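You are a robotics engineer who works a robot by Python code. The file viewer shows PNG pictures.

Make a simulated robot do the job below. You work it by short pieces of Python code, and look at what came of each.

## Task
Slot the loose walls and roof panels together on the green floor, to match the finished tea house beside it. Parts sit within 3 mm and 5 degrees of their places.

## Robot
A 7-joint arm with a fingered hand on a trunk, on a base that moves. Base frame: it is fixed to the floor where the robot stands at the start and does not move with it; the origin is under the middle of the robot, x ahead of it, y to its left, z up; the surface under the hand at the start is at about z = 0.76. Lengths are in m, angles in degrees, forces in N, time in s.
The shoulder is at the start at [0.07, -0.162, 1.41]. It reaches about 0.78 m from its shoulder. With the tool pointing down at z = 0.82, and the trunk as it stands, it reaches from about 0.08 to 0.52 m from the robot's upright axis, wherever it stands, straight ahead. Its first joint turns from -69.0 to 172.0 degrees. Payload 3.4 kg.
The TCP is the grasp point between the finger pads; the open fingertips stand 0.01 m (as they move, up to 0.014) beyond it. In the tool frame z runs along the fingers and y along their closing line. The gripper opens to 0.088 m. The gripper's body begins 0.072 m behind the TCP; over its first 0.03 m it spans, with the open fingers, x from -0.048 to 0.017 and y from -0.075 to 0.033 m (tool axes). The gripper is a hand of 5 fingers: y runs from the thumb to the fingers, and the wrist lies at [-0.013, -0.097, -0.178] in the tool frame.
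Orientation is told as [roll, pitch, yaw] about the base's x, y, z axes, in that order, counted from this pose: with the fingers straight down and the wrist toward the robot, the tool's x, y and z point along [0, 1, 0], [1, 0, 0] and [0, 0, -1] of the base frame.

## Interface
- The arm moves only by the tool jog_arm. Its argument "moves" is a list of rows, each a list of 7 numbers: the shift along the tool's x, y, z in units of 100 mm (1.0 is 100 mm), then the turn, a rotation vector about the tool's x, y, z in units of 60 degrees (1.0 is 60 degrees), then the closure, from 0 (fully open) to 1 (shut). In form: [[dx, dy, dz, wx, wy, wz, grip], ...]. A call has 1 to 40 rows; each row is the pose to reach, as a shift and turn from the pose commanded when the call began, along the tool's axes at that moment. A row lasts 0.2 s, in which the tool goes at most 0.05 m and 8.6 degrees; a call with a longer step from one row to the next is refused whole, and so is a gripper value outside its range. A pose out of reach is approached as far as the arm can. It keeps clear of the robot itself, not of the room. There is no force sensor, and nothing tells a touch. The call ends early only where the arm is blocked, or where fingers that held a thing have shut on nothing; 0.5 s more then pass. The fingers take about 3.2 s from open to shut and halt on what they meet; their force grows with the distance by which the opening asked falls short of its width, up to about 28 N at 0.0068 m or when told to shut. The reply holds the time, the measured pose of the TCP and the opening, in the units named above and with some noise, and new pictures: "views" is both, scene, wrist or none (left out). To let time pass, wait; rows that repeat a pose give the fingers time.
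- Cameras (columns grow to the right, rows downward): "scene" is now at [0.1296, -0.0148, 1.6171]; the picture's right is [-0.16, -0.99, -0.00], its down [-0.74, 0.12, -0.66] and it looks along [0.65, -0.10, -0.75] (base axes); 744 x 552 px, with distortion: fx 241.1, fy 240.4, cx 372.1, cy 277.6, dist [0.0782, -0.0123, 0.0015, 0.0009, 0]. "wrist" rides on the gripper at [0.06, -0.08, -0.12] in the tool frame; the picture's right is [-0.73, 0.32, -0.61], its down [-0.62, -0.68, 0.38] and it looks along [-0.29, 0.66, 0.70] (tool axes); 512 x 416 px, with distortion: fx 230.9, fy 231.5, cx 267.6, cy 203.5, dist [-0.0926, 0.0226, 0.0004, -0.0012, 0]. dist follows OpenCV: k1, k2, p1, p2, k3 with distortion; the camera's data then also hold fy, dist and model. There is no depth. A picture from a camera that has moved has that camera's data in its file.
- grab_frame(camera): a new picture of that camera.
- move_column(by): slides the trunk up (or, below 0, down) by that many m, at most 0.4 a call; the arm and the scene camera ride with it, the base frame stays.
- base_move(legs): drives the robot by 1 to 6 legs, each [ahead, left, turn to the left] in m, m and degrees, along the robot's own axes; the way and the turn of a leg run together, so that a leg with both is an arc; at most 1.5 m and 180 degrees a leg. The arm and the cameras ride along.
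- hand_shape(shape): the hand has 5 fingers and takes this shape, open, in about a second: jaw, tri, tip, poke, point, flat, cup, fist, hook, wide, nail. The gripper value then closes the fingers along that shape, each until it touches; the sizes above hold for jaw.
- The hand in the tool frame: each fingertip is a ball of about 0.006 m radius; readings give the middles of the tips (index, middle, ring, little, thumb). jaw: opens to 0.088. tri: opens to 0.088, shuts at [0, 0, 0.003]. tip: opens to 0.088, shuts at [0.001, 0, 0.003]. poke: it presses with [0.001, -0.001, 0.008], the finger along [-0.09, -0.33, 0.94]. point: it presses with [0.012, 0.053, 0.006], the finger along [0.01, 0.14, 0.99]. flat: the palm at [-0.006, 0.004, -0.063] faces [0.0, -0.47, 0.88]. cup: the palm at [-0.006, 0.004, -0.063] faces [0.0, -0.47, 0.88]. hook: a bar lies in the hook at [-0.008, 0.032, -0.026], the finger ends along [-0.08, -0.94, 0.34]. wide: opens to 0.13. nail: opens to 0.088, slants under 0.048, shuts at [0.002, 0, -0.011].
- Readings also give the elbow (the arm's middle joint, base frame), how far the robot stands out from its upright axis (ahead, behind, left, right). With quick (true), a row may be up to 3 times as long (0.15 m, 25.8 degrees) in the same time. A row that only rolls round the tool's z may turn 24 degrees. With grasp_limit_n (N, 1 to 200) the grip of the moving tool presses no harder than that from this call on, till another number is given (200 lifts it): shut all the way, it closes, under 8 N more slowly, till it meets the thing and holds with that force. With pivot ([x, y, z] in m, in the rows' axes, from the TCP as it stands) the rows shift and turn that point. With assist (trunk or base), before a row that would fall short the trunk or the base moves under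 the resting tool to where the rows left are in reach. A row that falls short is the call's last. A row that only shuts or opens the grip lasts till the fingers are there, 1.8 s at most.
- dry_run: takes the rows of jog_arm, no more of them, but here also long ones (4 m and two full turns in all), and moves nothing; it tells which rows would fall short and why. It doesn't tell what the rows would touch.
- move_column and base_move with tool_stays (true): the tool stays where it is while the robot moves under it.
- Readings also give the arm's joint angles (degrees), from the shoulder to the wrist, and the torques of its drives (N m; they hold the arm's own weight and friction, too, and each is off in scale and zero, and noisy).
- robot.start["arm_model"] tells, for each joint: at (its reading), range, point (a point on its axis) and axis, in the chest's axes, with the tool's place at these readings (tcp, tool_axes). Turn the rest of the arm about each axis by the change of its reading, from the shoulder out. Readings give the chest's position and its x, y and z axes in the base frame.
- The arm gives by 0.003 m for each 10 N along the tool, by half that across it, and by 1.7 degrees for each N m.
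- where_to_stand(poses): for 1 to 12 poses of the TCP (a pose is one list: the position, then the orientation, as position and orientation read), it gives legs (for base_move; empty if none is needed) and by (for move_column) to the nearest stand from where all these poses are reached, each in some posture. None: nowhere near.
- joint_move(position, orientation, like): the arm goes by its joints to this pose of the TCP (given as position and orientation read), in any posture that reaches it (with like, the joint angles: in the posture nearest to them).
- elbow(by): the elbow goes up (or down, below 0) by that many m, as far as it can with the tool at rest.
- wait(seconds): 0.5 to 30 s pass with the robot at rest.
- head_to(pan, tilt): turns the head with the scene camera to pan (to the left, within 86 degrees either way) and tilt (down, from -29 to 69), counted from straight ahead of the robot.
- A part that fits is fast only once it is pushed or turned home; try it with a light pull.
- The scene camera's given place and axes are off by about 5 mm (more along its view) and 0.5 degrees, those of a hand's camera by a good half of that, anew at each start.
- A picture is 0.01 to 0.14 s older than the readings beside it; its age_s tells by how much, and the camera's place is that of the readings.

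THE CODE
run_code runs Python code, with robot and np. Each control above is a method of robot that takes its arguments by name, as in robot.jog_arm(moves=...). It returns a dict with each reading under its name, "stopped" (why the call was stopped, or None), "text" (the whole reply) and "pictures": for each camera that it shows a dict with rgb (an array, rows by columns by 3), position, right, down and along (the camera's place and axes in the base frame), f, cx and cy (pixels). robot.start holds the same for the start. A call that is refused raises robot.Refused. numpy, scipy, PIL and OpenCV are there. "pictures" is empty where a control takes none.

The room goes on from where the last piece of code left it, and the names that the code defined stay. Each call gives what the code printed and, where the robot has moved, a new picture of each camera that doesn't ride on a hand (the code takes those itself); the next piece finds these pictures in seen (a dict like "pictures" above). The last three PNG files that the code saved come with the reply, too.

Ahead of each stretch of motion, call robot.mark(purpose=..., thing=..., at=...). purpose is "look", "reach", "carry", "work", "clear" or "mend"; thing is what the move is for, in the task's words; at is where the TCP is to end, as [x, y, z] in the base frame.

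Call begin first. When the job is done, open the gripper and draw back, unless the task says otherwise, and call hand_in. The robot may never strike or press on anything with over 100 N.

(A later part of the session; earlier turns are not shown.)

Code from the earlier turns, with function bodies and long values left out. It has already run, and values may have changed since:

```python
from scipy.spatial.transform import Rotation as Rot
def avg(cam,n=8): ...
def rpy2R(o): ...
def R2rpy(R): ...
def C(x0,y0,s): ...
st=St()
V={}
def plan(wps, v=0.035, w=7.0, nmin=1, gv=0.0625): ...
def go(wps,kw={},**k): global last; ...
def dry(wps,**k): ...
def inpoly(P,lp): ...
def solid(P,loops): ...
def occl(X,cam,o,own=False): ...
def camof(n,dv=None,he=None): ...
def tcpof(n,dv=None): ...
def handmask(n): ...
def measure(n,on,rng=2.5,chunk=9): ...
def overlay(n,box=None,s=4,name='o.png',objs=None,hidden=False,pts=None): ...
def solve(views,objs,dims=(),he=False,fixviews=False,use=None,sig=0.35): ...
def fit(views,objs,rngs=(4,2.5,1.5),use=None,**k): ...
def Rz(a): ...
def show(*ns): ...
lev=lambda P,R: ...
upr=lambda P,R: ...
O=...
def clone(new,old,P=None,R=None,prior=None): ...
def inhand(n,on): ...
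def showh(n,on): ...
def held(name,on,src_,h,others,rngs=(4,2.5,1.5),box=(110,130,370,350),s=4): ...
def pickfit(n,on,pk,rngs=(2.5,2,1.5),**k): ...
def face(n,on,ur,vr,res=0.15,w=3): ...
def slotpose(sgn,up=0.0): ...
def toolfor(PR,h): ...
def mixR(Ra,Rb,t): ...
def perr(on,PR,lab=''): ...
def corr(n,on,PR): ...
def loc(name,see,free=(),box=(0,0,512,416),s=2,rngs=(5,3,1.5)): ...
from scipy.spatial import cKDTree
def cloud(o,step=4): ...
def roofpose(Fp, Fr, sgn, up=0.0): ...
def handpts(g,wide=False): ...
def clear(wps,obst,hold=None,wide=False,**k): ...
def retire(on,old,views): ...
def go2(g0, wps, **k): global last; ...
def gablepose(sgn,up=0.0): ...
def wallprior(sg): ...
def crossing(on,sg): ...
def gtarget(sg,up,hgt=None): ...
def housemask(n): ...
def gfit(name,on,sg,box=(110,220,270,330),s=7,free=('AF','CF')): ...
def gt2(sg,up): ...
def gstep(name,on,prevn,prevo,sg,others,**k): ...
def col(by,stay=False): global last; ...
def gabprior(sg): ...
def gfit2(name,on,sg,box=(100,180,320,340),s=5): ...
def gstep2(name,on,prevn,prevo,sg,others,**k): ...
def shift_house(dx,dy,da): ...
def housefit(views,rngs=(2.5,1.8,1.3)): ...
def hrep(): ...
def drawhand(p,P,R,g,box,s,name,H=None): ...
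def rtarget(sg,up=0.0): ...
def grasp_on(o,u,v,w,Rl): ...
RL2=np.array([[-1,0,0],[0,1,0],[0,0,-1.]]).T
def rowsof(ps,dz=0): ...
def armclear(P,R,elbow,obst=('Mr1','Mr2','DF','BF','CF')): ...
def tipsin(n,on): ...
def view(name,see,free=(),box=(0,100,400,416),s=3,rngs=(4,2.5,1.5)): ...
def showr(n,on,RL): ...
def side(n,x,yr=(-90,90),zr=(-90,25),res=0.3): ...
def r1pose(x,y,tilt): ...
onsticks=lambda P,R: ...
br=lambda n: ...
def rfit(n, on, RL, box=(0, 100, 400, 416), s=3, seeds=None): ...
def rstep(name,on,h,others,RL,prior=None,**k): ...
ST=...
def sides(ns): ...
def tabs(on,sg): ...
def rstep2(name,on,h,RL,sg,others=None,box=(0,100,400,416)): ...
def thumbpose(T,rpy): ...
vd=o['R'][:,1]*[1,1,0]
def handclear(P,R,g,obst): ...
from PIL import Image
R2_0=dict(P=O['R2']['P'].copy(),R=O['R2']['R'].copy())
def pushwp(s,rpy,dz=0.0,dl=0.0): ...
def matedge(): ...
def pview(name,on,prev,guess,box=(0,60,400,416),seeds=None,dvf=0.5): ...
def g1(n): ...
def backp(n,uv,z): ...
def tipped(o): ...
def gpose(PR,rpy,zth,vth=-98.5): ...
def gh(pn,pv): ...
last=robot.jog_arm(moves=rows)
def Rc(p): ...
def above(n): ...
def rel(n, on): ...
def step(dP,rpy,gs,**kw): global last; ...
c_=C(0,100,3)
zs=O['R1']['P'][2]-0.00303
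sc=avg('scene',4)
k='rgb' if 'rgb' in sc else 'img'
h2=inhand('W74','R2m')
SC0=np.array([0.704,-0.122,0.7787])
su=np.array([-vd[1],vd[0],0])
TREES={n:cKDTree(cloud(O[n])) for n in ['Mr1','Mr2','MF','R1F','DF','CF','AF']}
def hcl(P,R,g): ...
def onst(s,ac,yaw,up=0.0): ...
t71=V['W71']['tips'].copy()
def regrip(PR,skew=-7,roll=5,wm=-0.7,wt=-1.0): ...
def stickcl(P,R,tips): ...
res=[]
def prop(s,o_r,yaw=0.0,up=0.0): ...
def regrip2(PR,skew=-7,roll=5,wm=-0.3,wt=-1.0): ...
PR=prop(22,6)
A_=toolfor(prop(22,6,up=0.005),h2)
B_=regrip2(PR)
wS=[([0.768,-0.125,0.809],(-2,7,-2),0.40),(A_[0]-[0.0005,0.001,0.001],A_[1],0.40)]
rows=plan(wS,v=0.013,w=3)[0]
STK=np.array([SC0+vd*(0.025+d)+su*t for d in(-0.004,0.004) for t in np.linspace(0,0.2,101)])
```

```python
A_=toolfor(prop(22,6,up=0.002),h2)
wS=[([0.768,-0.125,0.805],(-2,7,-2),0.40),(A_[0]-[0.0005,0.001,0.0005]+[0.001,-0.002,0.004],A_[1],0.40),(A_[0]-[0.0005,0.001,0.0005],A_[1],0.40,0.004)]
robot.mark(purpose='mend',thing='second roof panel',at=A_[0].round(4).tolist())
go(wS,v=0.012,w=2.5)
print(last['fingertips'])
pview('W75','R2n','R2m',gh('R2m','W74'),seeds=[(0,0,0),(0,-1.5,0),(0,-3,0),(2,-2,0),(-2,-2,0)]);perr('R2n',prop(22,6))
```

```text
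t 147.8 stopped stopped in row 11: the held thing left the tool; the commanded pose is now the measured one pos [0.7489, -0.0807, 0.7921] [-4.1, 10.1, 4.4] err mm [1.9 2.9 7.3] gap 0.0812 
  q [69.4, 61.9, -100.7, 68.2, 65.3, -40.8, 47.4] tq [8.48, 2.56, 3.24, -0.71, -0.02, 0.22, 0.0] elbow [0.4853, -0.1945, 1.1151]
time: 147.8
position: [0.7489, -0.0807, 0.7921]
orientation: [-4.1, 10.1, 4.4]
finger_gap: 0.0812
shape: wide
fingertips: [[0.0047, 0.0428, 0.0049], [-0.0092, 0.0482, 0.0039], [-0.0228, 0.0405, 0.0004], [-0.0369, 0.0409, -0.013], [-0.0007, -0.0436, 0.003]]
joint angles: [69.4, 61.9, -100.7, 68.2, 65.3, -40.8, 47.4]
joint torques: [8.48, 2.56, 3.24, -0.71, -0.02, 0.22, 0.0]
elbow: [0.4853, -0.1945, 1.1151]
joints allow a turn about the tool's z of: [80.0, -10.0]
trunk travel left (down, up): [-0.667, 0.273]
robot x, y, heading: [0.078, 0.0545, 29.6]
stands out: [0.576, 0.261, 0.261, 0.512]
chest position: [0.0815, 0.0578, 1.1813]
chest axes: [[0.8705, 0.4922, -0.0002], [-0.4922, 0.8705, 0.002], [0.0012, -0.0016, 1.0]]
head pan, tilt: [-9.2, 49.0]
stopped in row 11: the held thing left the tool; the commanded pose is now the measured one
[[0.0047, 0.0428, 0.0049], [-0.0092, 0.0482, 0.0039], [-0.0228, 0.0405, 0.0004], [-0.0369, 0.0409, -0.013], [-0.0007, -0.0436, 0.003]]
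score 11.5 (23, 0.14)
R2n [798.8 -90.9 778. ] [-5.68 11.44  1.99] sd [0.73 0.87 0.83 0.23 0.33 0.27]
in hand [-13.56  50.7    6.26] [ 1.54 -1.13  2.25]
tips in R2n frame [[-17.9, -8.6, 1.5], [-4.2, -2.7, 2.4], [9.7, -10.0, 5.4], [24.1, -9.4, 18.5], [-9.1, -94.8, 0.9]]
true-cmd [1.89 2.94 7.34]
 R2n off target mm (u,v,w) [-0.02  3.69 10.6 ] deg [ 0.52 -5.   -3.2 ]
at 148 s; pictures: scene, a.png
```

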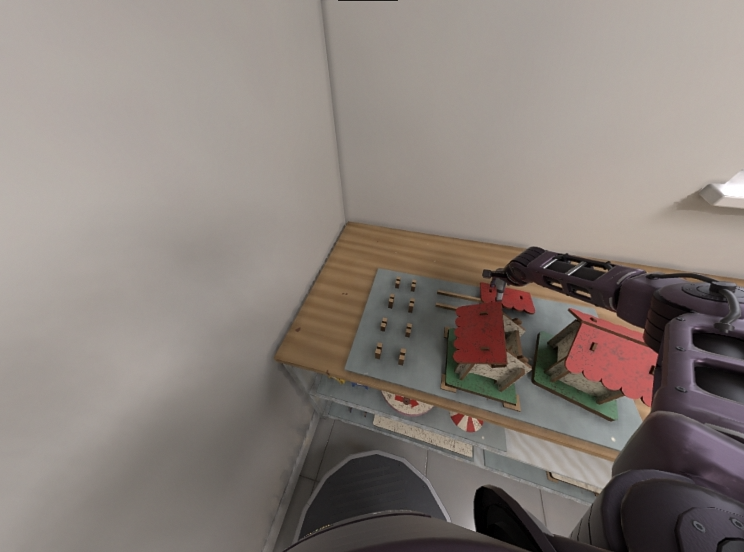

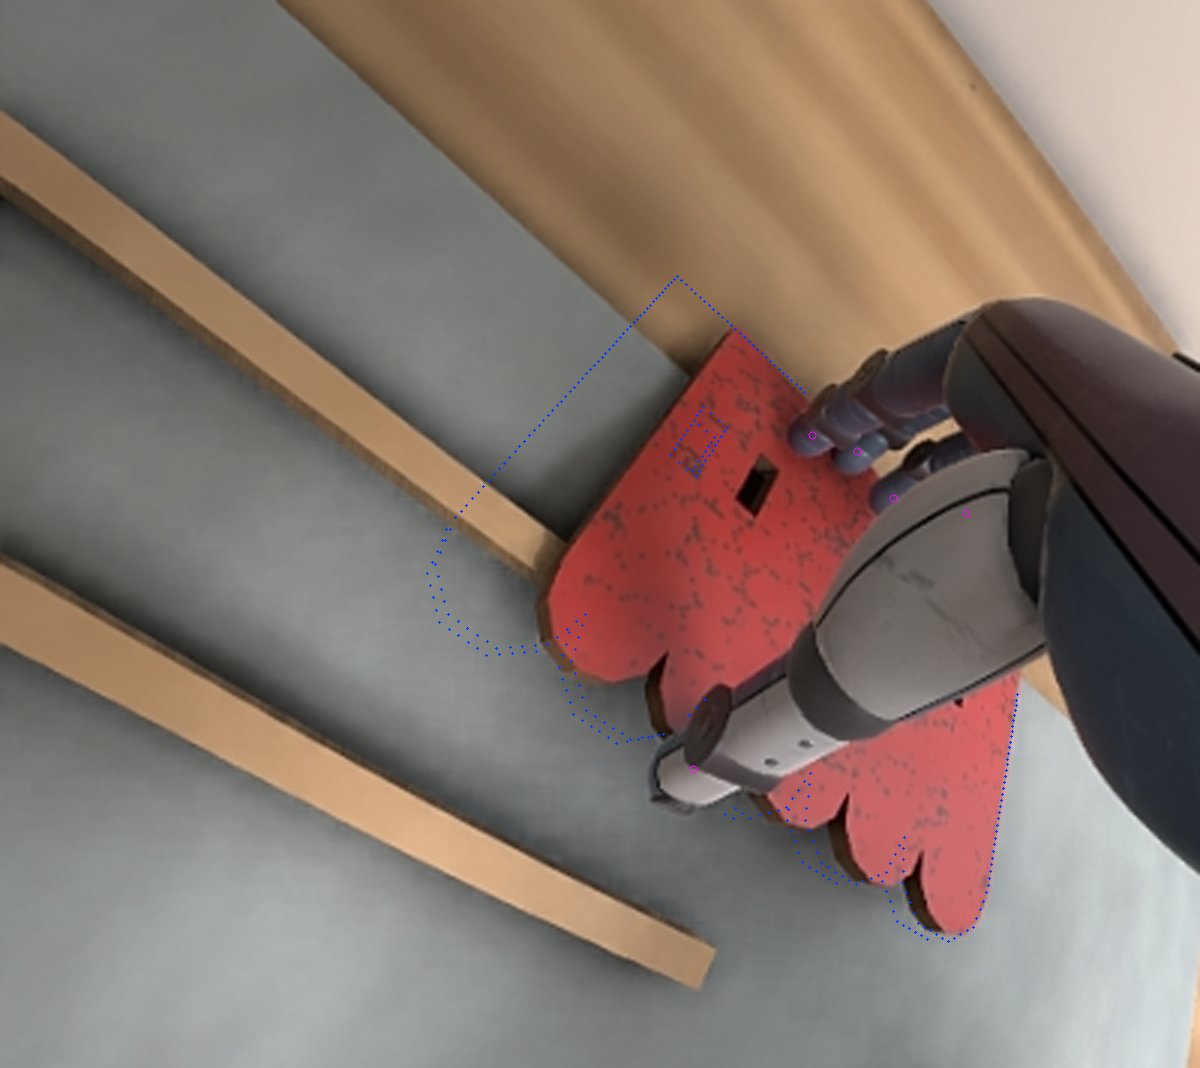

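```python
st.P,st.R=np.array(last['position']),rpy2R(last['orientation']);V['W75']['cmdP']=st.P.copy()
c_=C(0,60,3)
clone('R2n','R2',*prop(5,9,yaw=-3))
pickfit('W75','R2n',[((-70.3,0,3),c_(735,327)),((-42.2,-83.6,3),c_(667,652)),((14.06,-83.6,3),c_(850,793)),((42.2,-83.6,3),c_(922,850)),((-45.8,-27.2,3),c_(762,455)),((-38.5,-44,3),c_(755,517)),((56.2,-97.6,3),c_(935,932))],rngs=(4,2.5,1.5))
rfit('W75','R2n',RL2,box=(0,60,400,416),seeds=[(0,0,0),(1.5,0,0),(-1.5,0,0),(0,1.5,0),(0,-1.5,0)]);perr('R2n',prop(22,6))
o=O['R2n']
def loc(o,X): return ((np.array(X)-o['P'])@o['R']*1000).round(1)
print('stick end',loc(o,SC0+vd*0.029),'stick +40',loc(o,SC0+vd*0.029+su*0.04),'stick +70',loc(o,SC0+vd*0.029+su*0.07))
for s in(-60,0,60): print('mat edge',loc(o,R2_0['P']+R2_0['R']@np.array([-74-s,9.6,-3.03])/1000))
```

```text
{('W75', 'R2n'): (56, 0.1)}
R2n [ 804.3 -111.1  767.4] [-0.7  12.19  1.63] sd [0.71 0.73 0.74 0.15 0.18 0.12]
in hand [-33.39  56.46  17.49] [92.15  5.18 -1.03]
score 45.8 (56, 0.1)
R2n [ 804.3 -111.1  767.4] [-0.7  12.19  1.63] sd [0.71 0.73 0.74 0.15 0.18 0.12]
in hand [-33.39  56.46  17.49] [2.21 3.94 2.62]
tips in R2n frame [[-38.2, -15.8, 9.4], [-24.6, -9.9, 11.6], [-11.0, -17.1, 15.7], [2.2, -16.6, 30.1], [-28.8, -101.9, 8.5]]
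true-cmd [ 0. -0.  0.]
 R2n off target mm (u,v,w) [20.62  9.51  0.96] deg [-0.09  0.08 -3.51]
stick end [  6.2 -72.4  -4.1] stick +40 [-33.7 -74.9  -4.2] stick +70 [-63.7 -76.7  -4.2]
mat edge [ 62.2 -11.7  -3.9]
mat edge [  2.3 -15.4  -4. ]
mat edge [-57.6 -19.1  -4.1]
at 148 s; pictures: a.png
```

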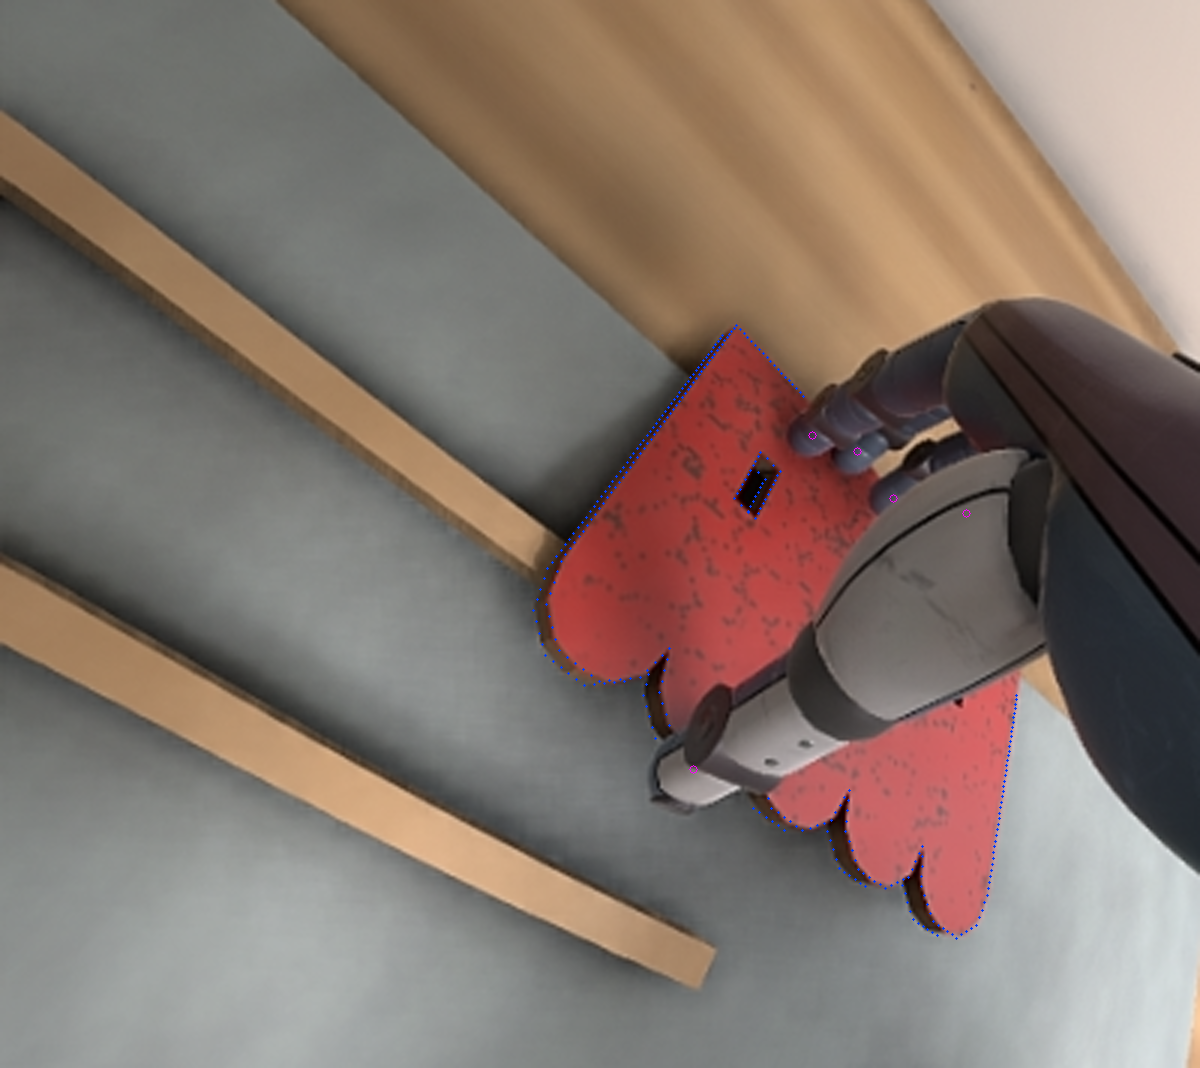

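```python
st.g=0.40
o=O['R2n'];PRn=(o['P']-[0,0,0.001],o['R'])
t21=np.array([[5,56.5,-1.5],[-9,58,-1.3],[-23,58,-4],[-36,54,-20],[0,-57.5,-3]])/1000
def bymid(PR,uvw,skew,roll,pitch,tips):
    R=PR[1]@Rz(skew)@Rot.from_euler('yx',[roll,-pitch],degrees=True).as_matrix()@RL2;P=PR[0]+PR[1]@np.array(uvw)/1000-R@tips[1];X=P+tips@R.T
    print('tips',((X-PR[0])@PR[1]*1000).round(1).tolist(),'above table',((X[:,2]-0.7579)*1000).round(1),P.round(4),R2rpy(R).round(1));return P,R
D1=bymid(PRn,(4,10,4.8),-1,4,-1.2,t21)
off=np.array([0.0007,0.001,0.001]);n_=PRn[1][:,2]
wps=[(st.P+n_*0.003+(D1[0]-st.P)*[0.3,0.3,0],mixR(st.R,D1[1],0.3),0.29),(D1[0]-off+n_*0.009,D1[1],0.21),(D1[0]-off,D1[1],0.21,0.004)]
rows=plan(wps,v=0.008,w=3)[0]
for r in rows:
    P=st.P+st.R@np.array(r[:3])/10;R=st.R@Rot.from_rotvec(np.radians(np.array(r[3:6])*60)).as_matrix();f=(r[6]-0.21)/0.19;tt=t21*(1-f)+V['W75']['tips']*f
    print(round(r[6],2),((P+off+tt[[0,1,4]]@R.T-PRn[0])@PRn[1]*1000).round(1).tolist())
dry(wps,v=0.008,w=3)
```

```text
tips [[-10.0, 8.7, 5.9], [4.0, 10.0, 4.8], [18.2, 9.7, 6.5], [32.2, 5.2, 21.5], [-6.9, -105.4, 4.7]] above table [12.3 11.1 13.  28.8 35.2] [ 0.7581 -0.1063  0.7792] [ 3.1 11.   0.6]
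0.35 [[-36.3, -10.9, 15.7], [-22.6, -6.1, 17.2], [-27.4, -104.9, 14.4]]
0.29 [[-31.5, -5.4, 18.8], [-17.7, -1.9, 19.7], [-23.5, -107.3, 17.3]]
0.25 [[-22.1, 1.3, 19.3], [-8.1, 3.6, 19.1], [-16.2, -107.2, 17.7]]
0.21 [[-11.8, 7.6, 16.7], [2.2, 9.1, 15.7], [-8.3, -105.7, 15.4]]
0.21 [[-9.9, 8.8, 13.0], [4.1, 10.1, 11.9], [-6.8, -105.3, 11.8]]
0.21 [[-9.8, 8.8, 9.2], [4.2, 10.1, 8.1], [-6.7, -105.2, 8.0]]
0.21 [[-10.0, 8.7, 5.9], [4.0, 10.0, 4.8], [-6.9, -105.4, 4.7]]
7 every row is in reach
fingertips at the last pose, as now bent (base frame): [[0.799, -0.104, 0.764], [0.804, -0.118, 0.762], [0.798, -0.132, 0.767], [0.8, -0.146, 0.779], [0.714, -0.111, 0.781]]
at 148 s; pictures: scene
```

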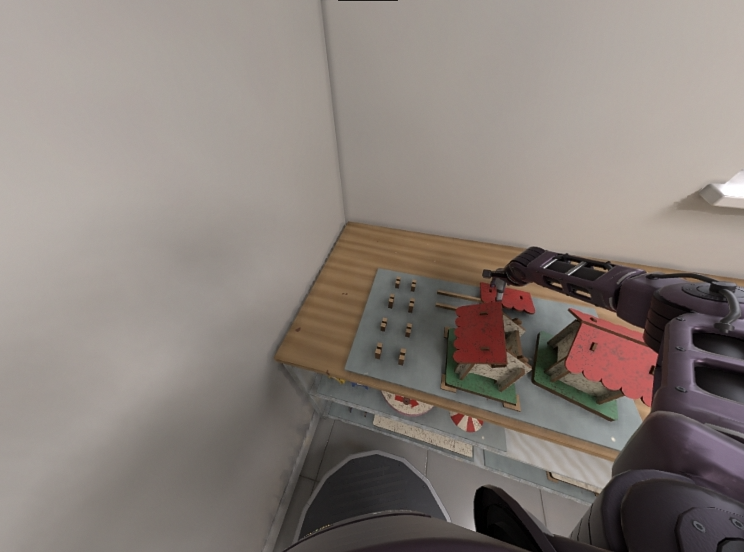

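```python
robot.mark(purpose='mend',thing='second roof panel',at=D1[0].round(4).tolist())
go(wps,v=0.008,w=3,gv=0.05);print(last['fingertips'])
pview('W76','R2o','R2n',lambda n:(O['R2n']['P'],O['R2n']['R']),seeds=[(0,0,0),(0,-1.5,0),(0,1.5,0),(2,0,0),(-2,0,0)]);rel('W76','R2o')
```

```text
t 149.9 stopped None pos [0.7574, -0.1087, 0.7769] [2.9, 10.7, 0.7] err mm [ 0.  -1.4 -1.3] gap 0.0996 
  q [64.3, 62.0, -97.0, 58.3, 80.6, -34.2, 36.2] tq [7.71, 4.46, 2.65, -0.43, -0.06, 0.08, 0.06] elbow [0.4786, -0.1967, 1.1037]
[[0.0051, 0.0578, -0.0015], [-0.0091, 0.0574, -0.0005], [-0.0225, 0.0574, -0.0042], [-0.0358, 0.0528, -0.0195], [0.0, -0.0583, -0.003]]
score 61.5 (87, 0.11)
R2o [ 805.8 -111.6  766.2] [-0.72 11.95  1.71] sd [0.7  0.71 0.72 0.14 0.17 0.1 ]
in hand [-3.6  49.5   1.32] [ 1.27 -3.81 -0.97]
tips in R2o frame [[-8.3, 8.4, 3.6], [5.7, 7.8, 1.6], [19.4, 7.5, 4.4], [33.6, 2.3, 18.7], [-5.2, -107.8, 2.2]]
true-cmd [ 0.04 -1.41 -1.35]
bias 0.1 edge at v -17.3 above [ 9.9  8.3 11.2 26.4 23.8] when shut [ 7.   6.5  9.1 22.5 18.6] corner 4.4
at 150 s; pictures: scene, a.png
```

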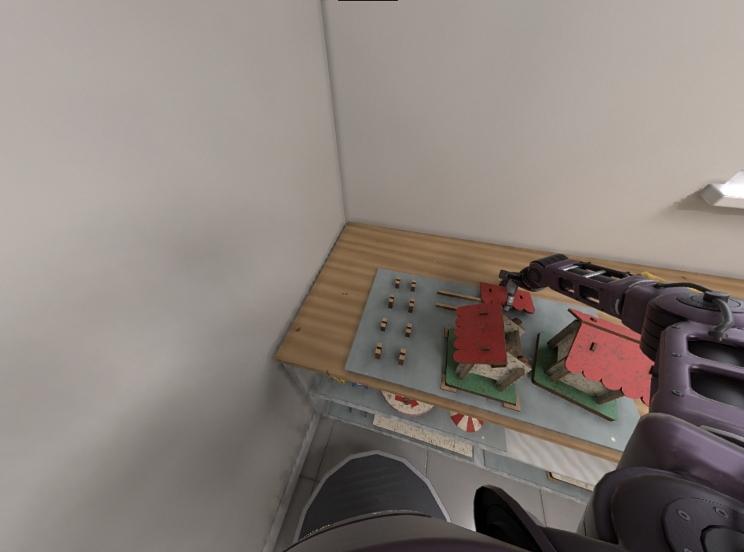

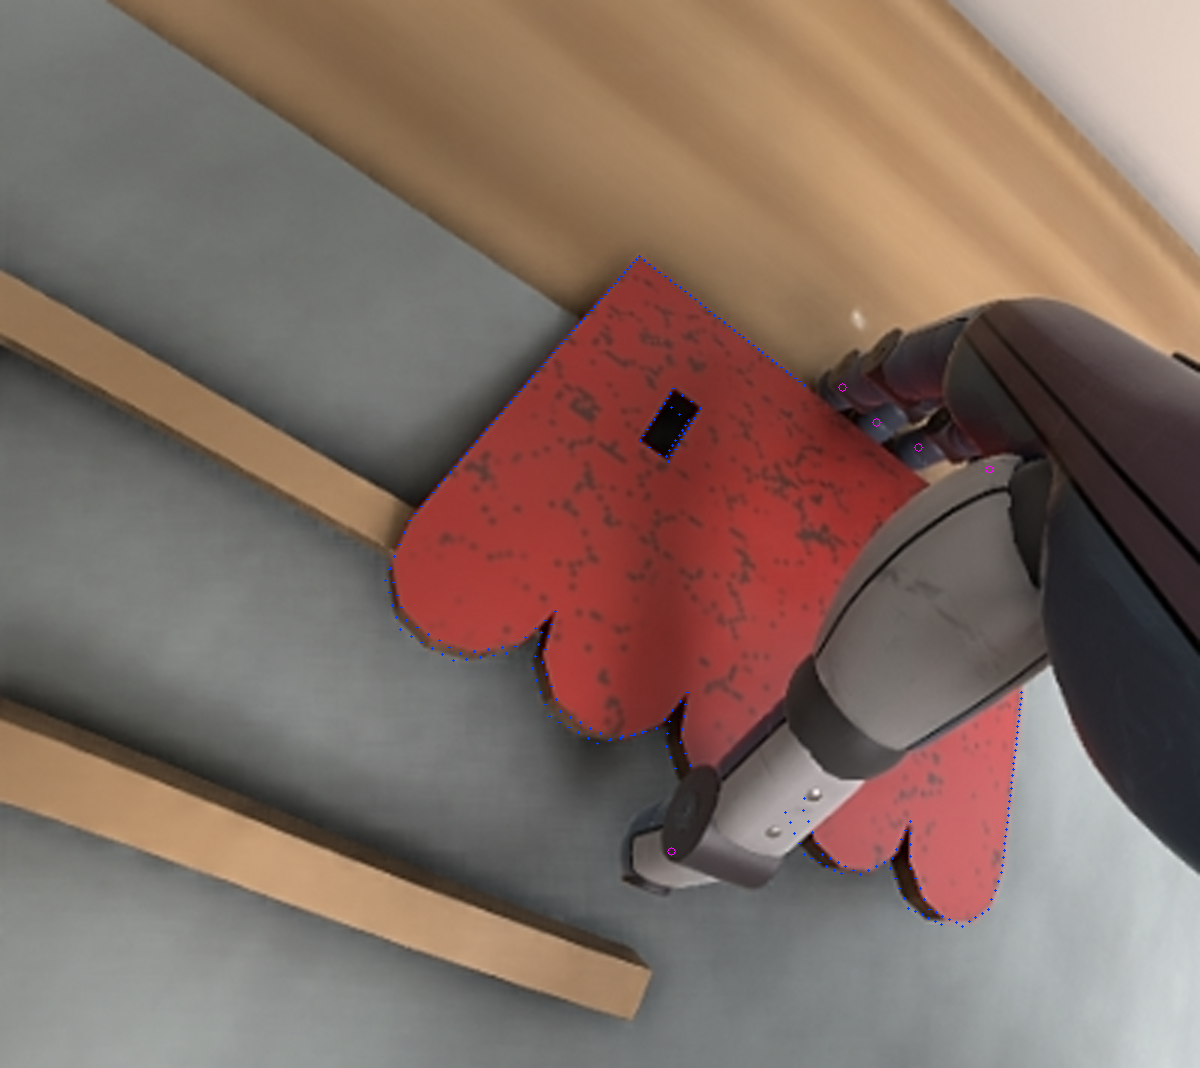

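```python
def overhang(n,on,px):
    o=O[on];out=[]
    zb=(o['P']+o['R']@np.array([0,-0.01,-0.00303]))[2]
    for it in range(4):
        X=np.array([backp(n,c_(*p),zb) for p in px]);vv=R2_0['R'][:,1];e=(X@vv);b=o['P']-o['R'][:,2]*0.00303;s=(e.mean()-b@vv)/(o['R'][:,1]@vv);zb=(b+s*o['R'][:,1])[2]
    print('mat edge',((e-R2_0['P']@vv)*1000).round(1),'z',round(zb,4),'overhang at u=0',round(-s*1000,1));return -s*1000
oh=overhang('W76','R2o',[(300,129),(450,231),(575,316)])
dr=(oh-0.4-4.0)*np.cos(np.radians(12))+2.4;print('drag',dr)
Pn=st.P-vd*dr/1000+[0,0,0.0015]
robot.mark(purpose='mend',thing='second roof panel',at=Pn.round(4).tolist())
go([(st.P-vd*0.002+[0,0,0.0013],st.R,0.21),(Pn,st.R,0.21)],v=0.003);print(last['fingertips'])
pview('W77','R2p','R2o',lambda n:(O['R2o']['P']-O['R2o']['R'][:,1]*(oh-4.4)/1000,O['R2o']['R']));rel('W77','R2p')
```

```text
mat edge [9.  8.9 8.9] z 0.767 overhang at u=0 17.9
drag 15.558274434104804
t 151.5 stopped None pos [0.7413, -0.112, 0.7765] [2.9, 10.8, 0.7] err mm [-0.6 -3.3 -3.2] gap 0.103 
  q [64.4, 65.3, -97.7, 65.0, 75.5, -34.3, 42.3] tq [8.63, 4.88, 3.86, -0.48, -0.15, 0.41, 0.08] elbow [0.4719, -0.2121, 1.107]
[[0.0049, 0.0572, -0.0016], [-0.0091, 0.0574, -0.0005], [-0.0231, 0.0583, -0.0045], [-0.0365, 0.054, -0.0202], [0.0, -0.0583, -0.003]]
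score 8.3 (20, 0.17)
R2p [ 796.6 -111.3  778.6] [1.46 7.15 2.29] sd [0.73 0.73 0.91 0.41 0.56 0.17]
in hand [  0.68  53.96 -12.38] [-3.59 -1.68 -1.71]
tips in R2p frame [[-4.4, 2.7, -10.8], [9.5, 2.4, -12.4], [23.7, 3.1, -8.8], [37.4, -0.6, 6.7], [-2.8, -112.6, -2.3]]
true-cmd [-0.57 -3.29 -3.25]
bias 9.82 edge at v -8.1 above [-0.1 -2.   1.1 16.6 13.8] when shut [-3.2 -3.7 -1.1 12.3  8.6] corner 9.6
at 152 s; pictures: scene, a.png
```

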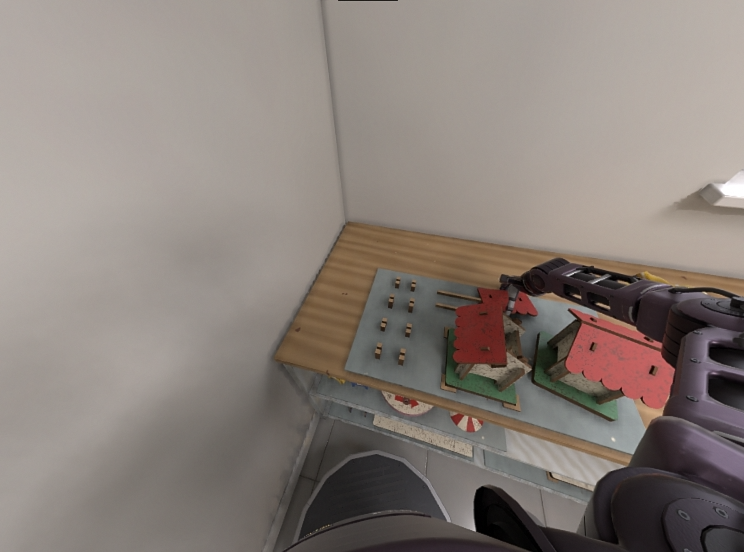

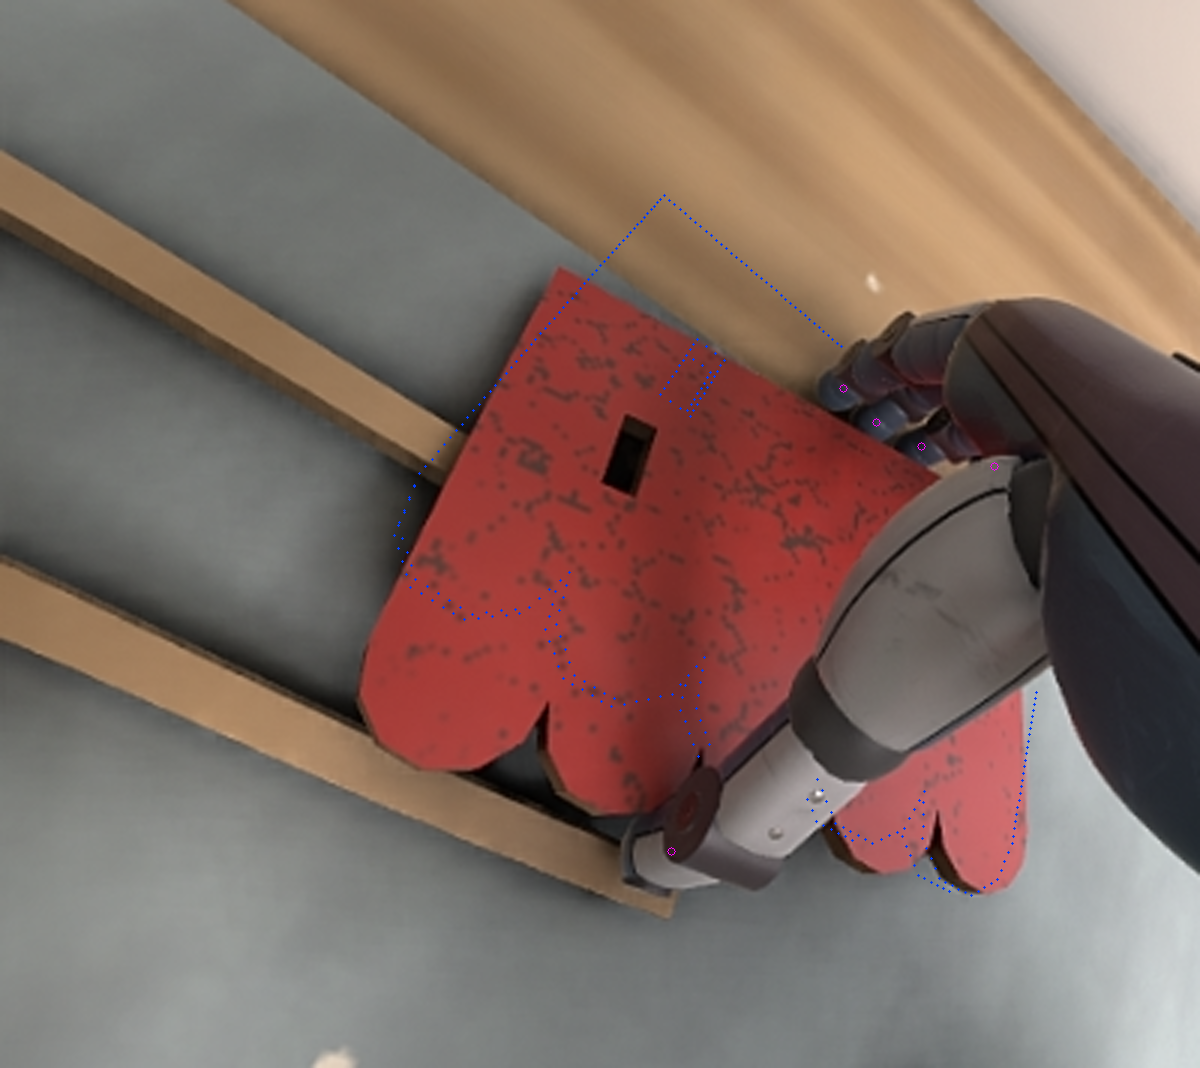

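```python
clone('R2p','R2',*prop(3,1,yaw=8))
pickfit('W77','R2p',[((-70.3,0,3),c_(558,267)),((-42.2,-83.6,3),c_(548,702)),((42.2,-83.6,3),c_(938,812)),((-45.8,-27.2,3),c_(625,414)),((-38.5,-44,3),c_(635,496)),((56.2,-97.6,3),c_(985,892))],rngs=(4,2.5,1.5))
rfit('W77','R2p',RL2,box=(0,60,400,416),seeds=[(0,0,0),(1.5,0,0),(-1.5,0,0),(0,1.5,0),(0,-1.5,0)]);perr('R2p',prop(0,0));rel('W77','R2p')
oh=overhang('W77','R2p',[(300,51),(450,155),(575,242)]);o=O['R2p']
print('stick end',loc(o,SC0+vd*0.029),'stick +40',loc(o,SC0+vd*0.029+su*0.04),'stick +70',loc(o,SC0+vd*0.029+su*0.07))
for s in(-60,0,60): print('mat edge',loc(o,R2_0['P']+R2_0['R']@np.array([-74-s,9.2,-3.03])/1000))
print([(o['P']+o['R']@np.array([u,0,-3.03])/1000)[2].round(4) for u in(-70.3,0,70.3)])
```

```text
{('W77', 'R2p'): (65, 0.11)}
R2p [ 783.5 -102.7  770. ] [ 1.86 11.78 14.14] sd [0.7  0.71 0.72 0.14 0.21 0.11]
in hand [ 8.88 42.81 -1.06] [ 91.06 -13.24  -7.45]
score 51.6 (65, 0.11)
R2p [ 783.5 -102.7  770. ] [ 1.86 11.78 14.14] sd [0.7  0.71 0.72 0.14 0.22 0.11]
in hand [ 8.88 42.81 -1.06] [  1.52  -3.67 -13.13]
tips in R2p frame [[7.2, 13.1, 0.5], [20.8, 10.2, -1.5], [34.8, 7.7, 1.6], [47.8, -0.0, 16.3], [-14.3, -100.5, -0.6]]
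true-cmd [-0.57 -3.29 -3.25]
 R2p off target mm (u,v,w) [-11.67  -4.56  -0.7 ] deg [0.2  0.03 8.73]
bias -0.7 edge at v 4.6 above [10.4  8.6 11.6 27.2 24.3] when shut [ 7.3  6.8  9.4 22.9 19.1] corner 12.0
mat edge [8.5 8.8 9. ] z 0.7662 overhang at u=0 -3.9
stick end [  3.9 -53.8  -2.2] stick +40 [-35.6 -47.8  -2.2] stick +70 [-65.3 -43.2  -2.2]
mat edge [71.5 -6.8 -2.4]
mat edge [12.2  2.3 -2.4]
mat edge [-47.1  11.4  -2.5]
[np.float64(0.7692), np.float64(0.767), np.float64(0.7648)]
at 152 s; pictures: a.png
```

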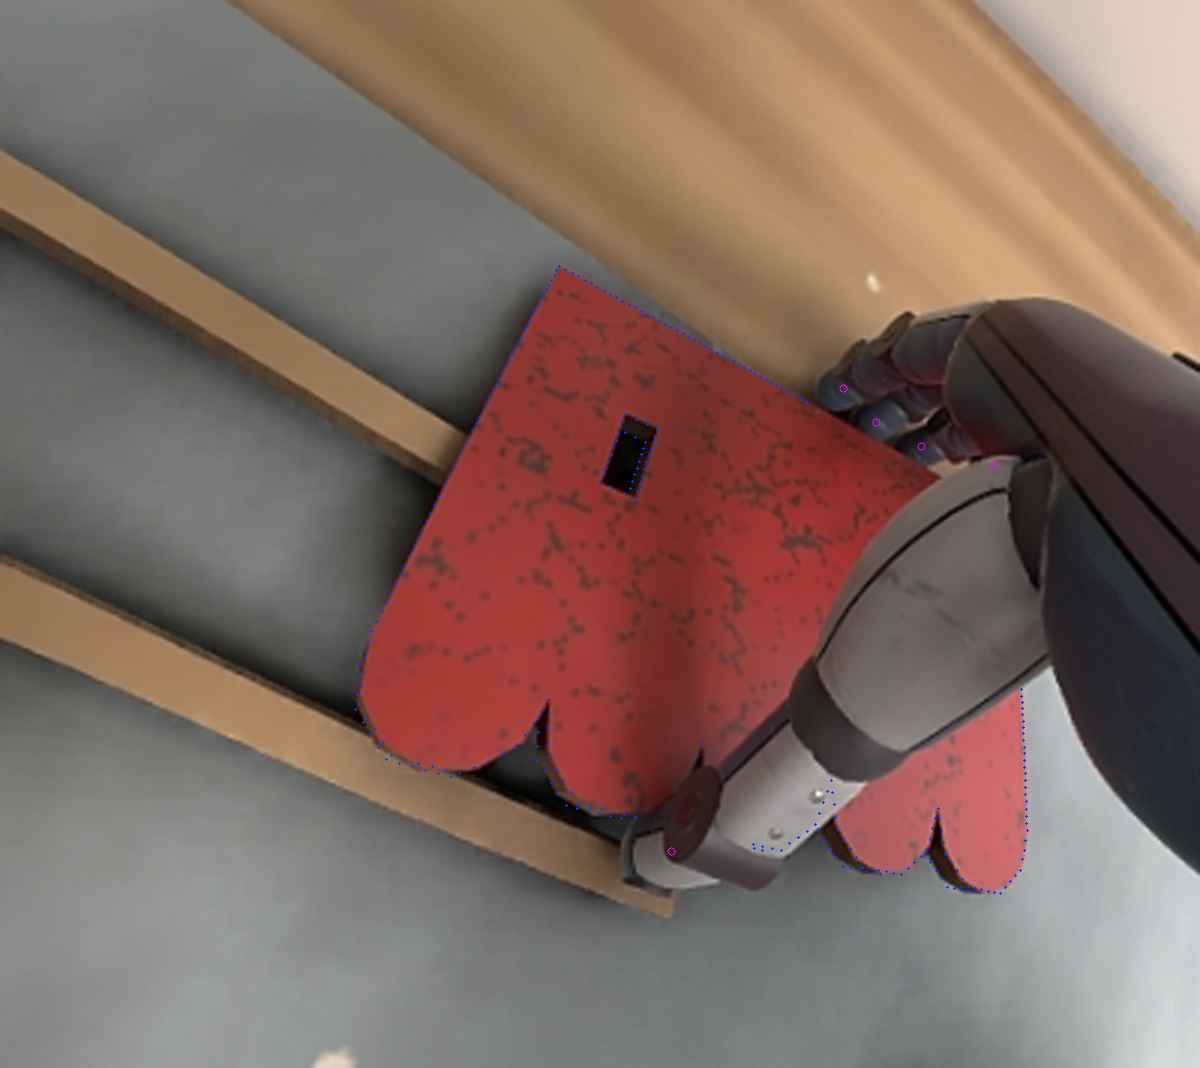

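```python
th=V['W77']['tips'][4];Tc=st.P+st.R@th
Rn=rpy2R((5.3,7.4,6.2));Pn=Tc+[0,0,0.0005]-Rn@th
go([(Pn,Rn,0.21)],v=0.003,w=1.5);print(last['fingertips'])
pview('W78','R2q','R2p',lambda n:(O['R2p']['P'],O['R2p']['R']),seeds=[(0,0,0),(0,-1.5,0),(0,1.5,0),(2,0,0),(-2,0,0)]);rel('W78','R2q')
P,R=tcpof('W78');X=P+V['W78']['tips']@R.T;print('beyond mat edge',((X-R2_0['P'])@vd*1000-9).round(1),'thumb from near stick',((X[4]-SC0)@vd*1000+21).round(1),((X[4]-SC0)@su*1000).round(1),(X[4,2]-0.7787)*1000)
```

```text
t 153.7 stopped None pos [0.7408, -0.1077, 0.7796] [5.1, 7.4, 6.1] err mm [-1.5 -4.7 -4.2] gap 0.103 
  q [63.0, 67.4, -96.8, 67.5, 76.5, -28.5, 37.6] tq [8.88, 4.38, 4.28, -0.86, -0.02, 0.33, 0.01] elbow [0.4632, -0.2238, 1.1109]
[[0.0049, 0.0572, -0.0016], [-0.0091, 0.0574, -0.0005], [-0.0231, 0.0583, -0.0045], [-0.0365, 0.054, -0.0202], [0.0, -0.0583, -0.003]]
score 60.1 (83, 0.09)
R2q [ 783.4 -103.   769.4] [ 1.98 11.94 14.11] sd [0.7  0.71 0.71 0.13 0.16 0.1 ]
in hand [-0.26 43.77  4.63] [ 5.01 -4.46 -7.61]
tips in R2q frame [[-2.8, 13.3, 7.7], [11.0, 11.8, 5.5], [25.2, 10.6, 8.4], [39.0, 3.1, 22.5], [-13.5, -101.5, -0.8]]
true-cmd [-1.47 -4.68 -4.22]
bias -1.35 edge at v 4.9 above [17.7 15.3 17.9 32.8 24.7] when shut [14.3 13.2 15.2 27.9 19.7] corner 12.2
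beyond mat edge [  10.5   10.6   12.1    9.9 -103.8] thumb from near stick 1.5 9.7 11.372118193169744
at 154 s; pictures: scene, a.png
```

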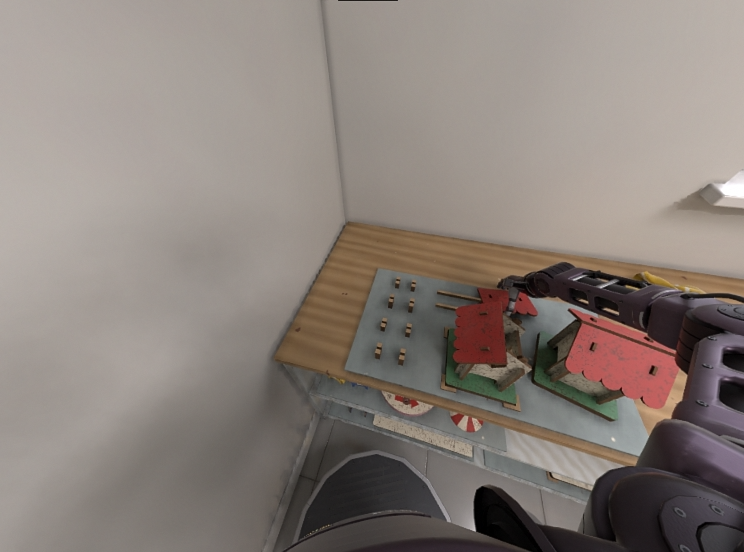

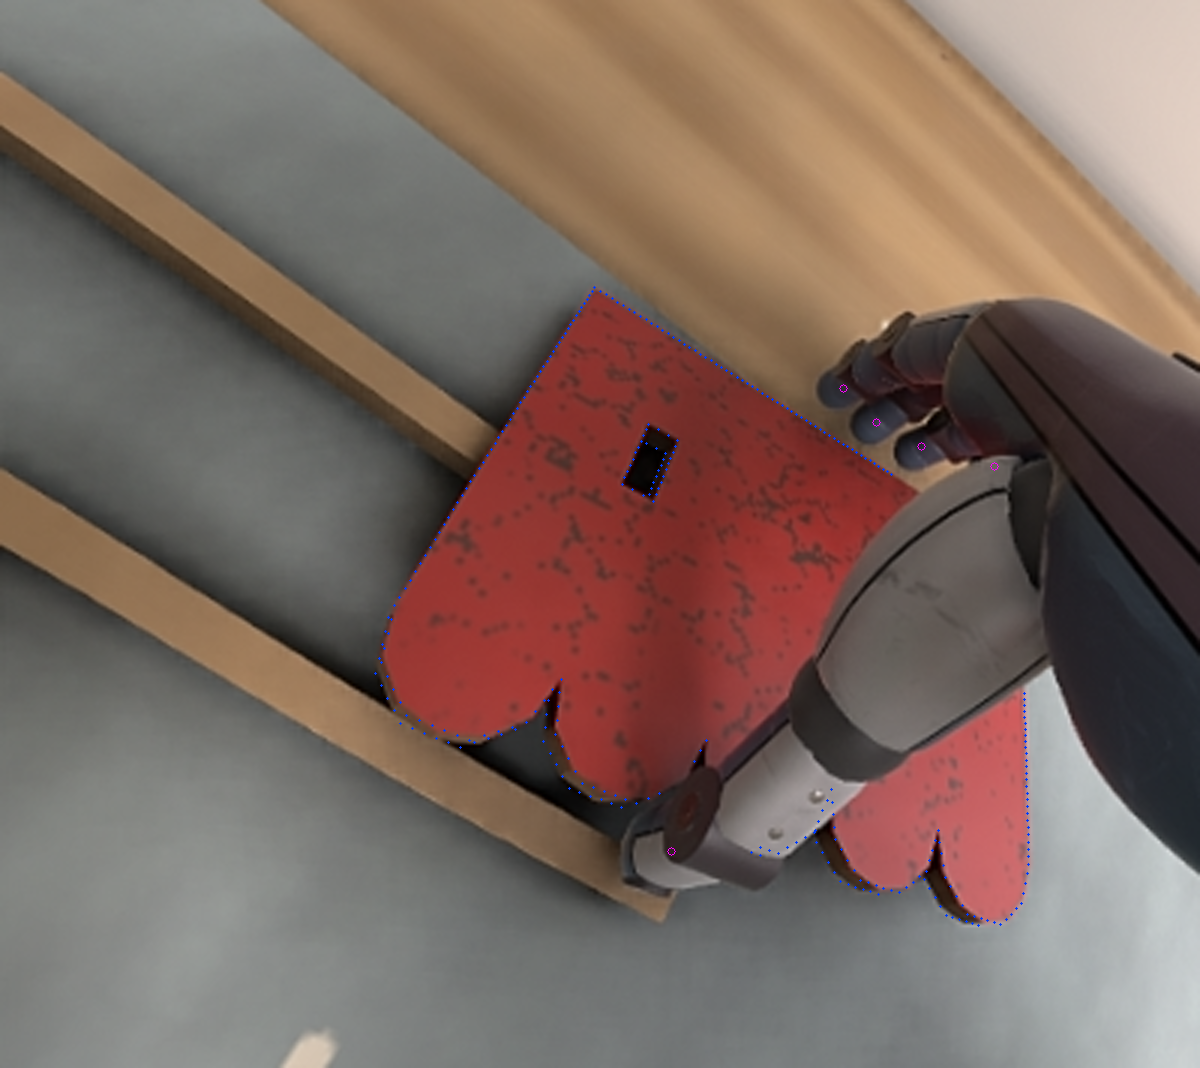

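```python
st.P=st.P+[-0.002,-0.0055,-0.0040]
step([3.5,0.6,0],None,[0.21,0.24,0.27,0.27])
pview('W79','R2r','R2q',lambda n:(O['R2q']['P']+[0.005,0,0.002],Rot.from_euler('y',-2.5,degrees=True).as_matrix()@Rz(-1)@O['R2q']['R']));rel('W79','R2r')
def edges_(n):
    P,R=tcpof(n);X=P+V[n]['tips']@R.T;print('beyond mat edge',((X-R2_0['P'])@vd*1000-9).round(1),'over table',((X[:,2]-0.7572)*1000).round(1),'thumb from near stick',((X[4]-SC0)@vd*1000+21).round(1),((X[4,2]-0.778)*1000).round(1))
edges_('W79')
```

```text
t 155.8 stopped None pos [0.7449, -0.1064, 0.7826] [5.1, 7.4, 6.1] err mm [1.1 1.5 2.8] gap 0.0961 
  q [63.1, 66.6, -96.5, 66.1, 77.9, -28.8, 36.0] tq [8.58, 5.06, 3.85, -0.73, -0.06, 0.34, 0.03] elbow [0.4656, -0.2175, 1.1112]
[[0.005, 0.052, 0.0006], [-0.0085, 0.0537, 0.0], [-0.0228, 0.0545, -0.0028], [-0.0361, 0.0486, -0.0161], [0.0004, -0.0523, -0.0002]]
score 56.5 (74, 0.09)
R2r [ 790.3 -103.2  770.3] [ 1.77 11.93 13.01] sd [0.7  0.71 0.72 0.14 0.18 0.1 ]
in hand [-2.16 46.72  6.21] [ 4.92 -4.49 -6.53]
tips in R2r frame [[-6.1, 5.5, 6.6], [7.5, 5.6, 6.2], [22.0, 4.6, 7.9], [35.5, -3.9, 19.5], [-13.6, -98.3, -1.5]]
true-cmd [1.13 1.52 2.78]
bias 1.02 edge at v -2.3 above [16.8 16.  17.4 30.1 21.8] when shut [14.9 13.8 15.9 28.5 20.4] corner 10.5
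beyond mat edge [  9.3  11.1  12.3   8.2 -94. ] over table [18.6 17.7 19.1 31.9 32.4] thumb from near stick 11.3 11.6
at 156 s; pictures: scene, a.png
```

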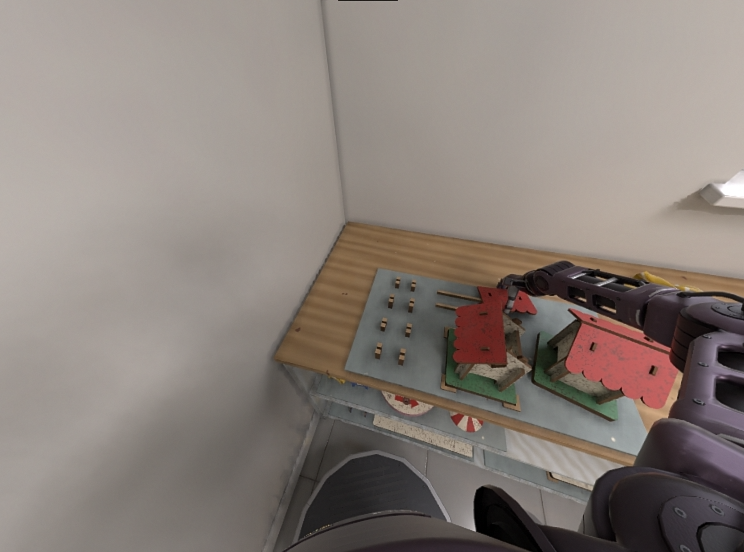

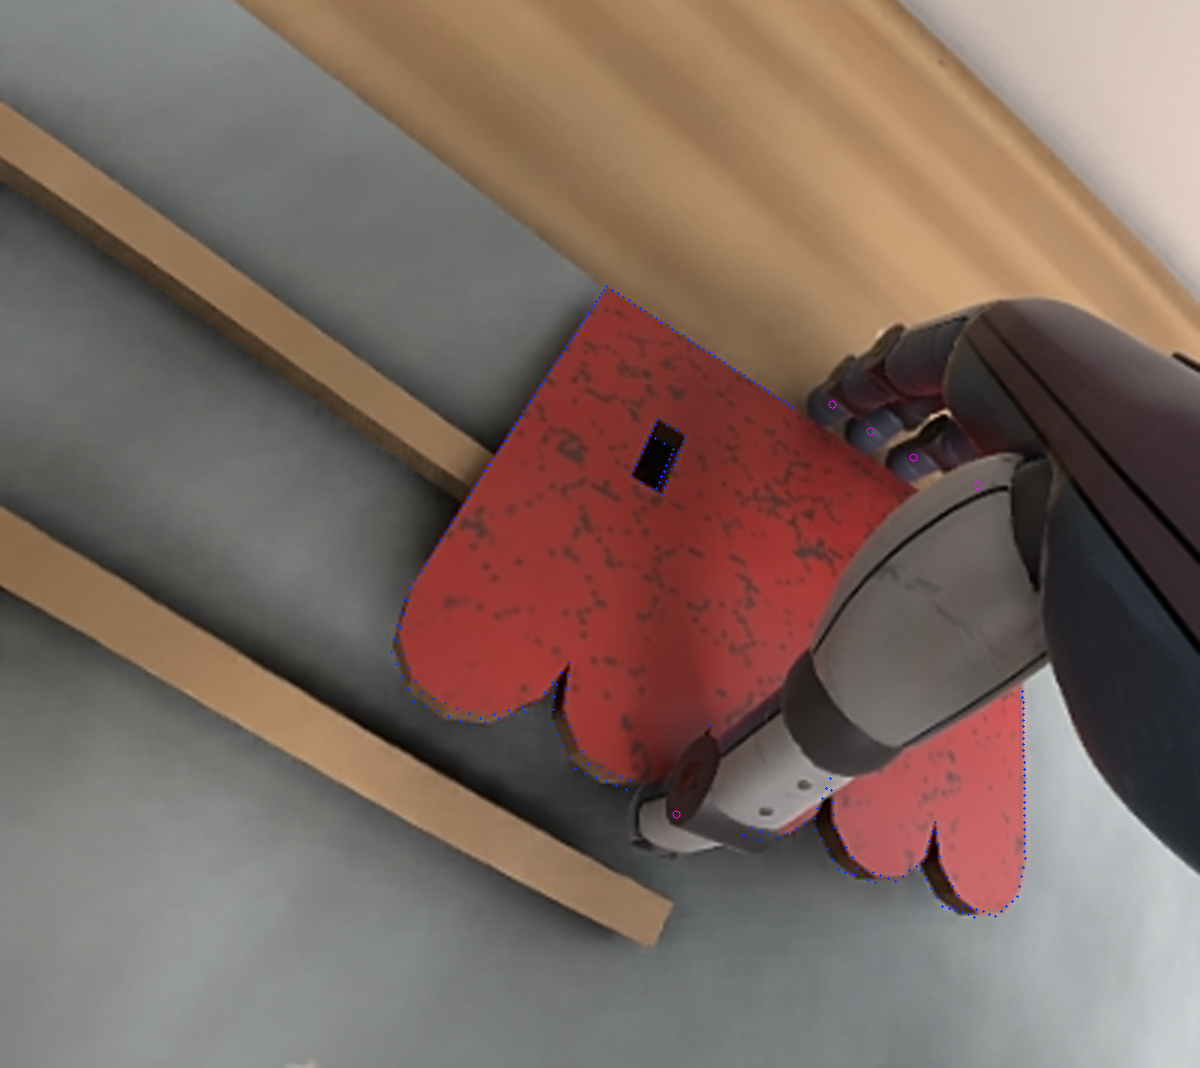

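```python
th=V['W79']['tips'][4];Tc=st.P+st.R@th
Rn=rpy2R((5.5,9.5,6.2));Pn=Tc+[-0.0002,0,-0.0018]-Rn@th
go([(Pn,Rn,0.27)],v=0.0015,w=0.8);print(last['fingertips'])
pview('W80','R2s','R2r',lambda n:(O['R2r']['P'],O['R2r']['R']));rel('W80','R2s');edges_('W80')
```

```text
t 157.0 stopped None pos [0.7451, -0.1047, 0.7785] [5.3, 9.6, 6.1] err mm [1.8 3.2 2.4] gap 0.0946 
  q [62.8, 65.2, -95.9, 63.1, 83.0, -30.6, 30.9] tq [8.2, 5.23, 3.29, -0.49, -0.17, 0.25, 0.06] elbow [0.4713, -0.2164, 1.108]
[[0.0052, 0.0522, 0.0004], [-0.0093, 0.0534, 0.0011], [-0.0231, 0.0545, -0.0021], [-0.0361, 0.047, -0.0143], [0.0001, -0.0504, -0.0008]]
score 57.9 (77, 0.1)
R2s [ 791.9 -102.7  769.4] [ 1.54 12.08 12.18] sd [0.7  0.71 0.72 0.13 0.18 0.1 ]
in hand [-3.05 47.57  0.93] [ 2.83 -4.9  -5.82]
tips in R2s frame [[-7.7, 5.4, 1.5], [6.8, 5.2, -0.5], [20.8, 4.7, 1.6], [34.0, -4.7, 12.2], [-13.1, -97.1, -2.4]]
true-cmd [1.81 3.25 2.37]
bias 0.48 edge at v -3.9 above [11.5  9.3 11.  23.  20.5] when shut [ 9.4  8.3 10.3 23.1 18.8] corner 9.9
beyond mat edge [  9.6  10.6  12.3   6.9 -91.4] over table [12.7 10.5 12.2 24.2 30.5] thumb from near stick 13.9 9.7
at 157 s; pictures: scene, a.png
```

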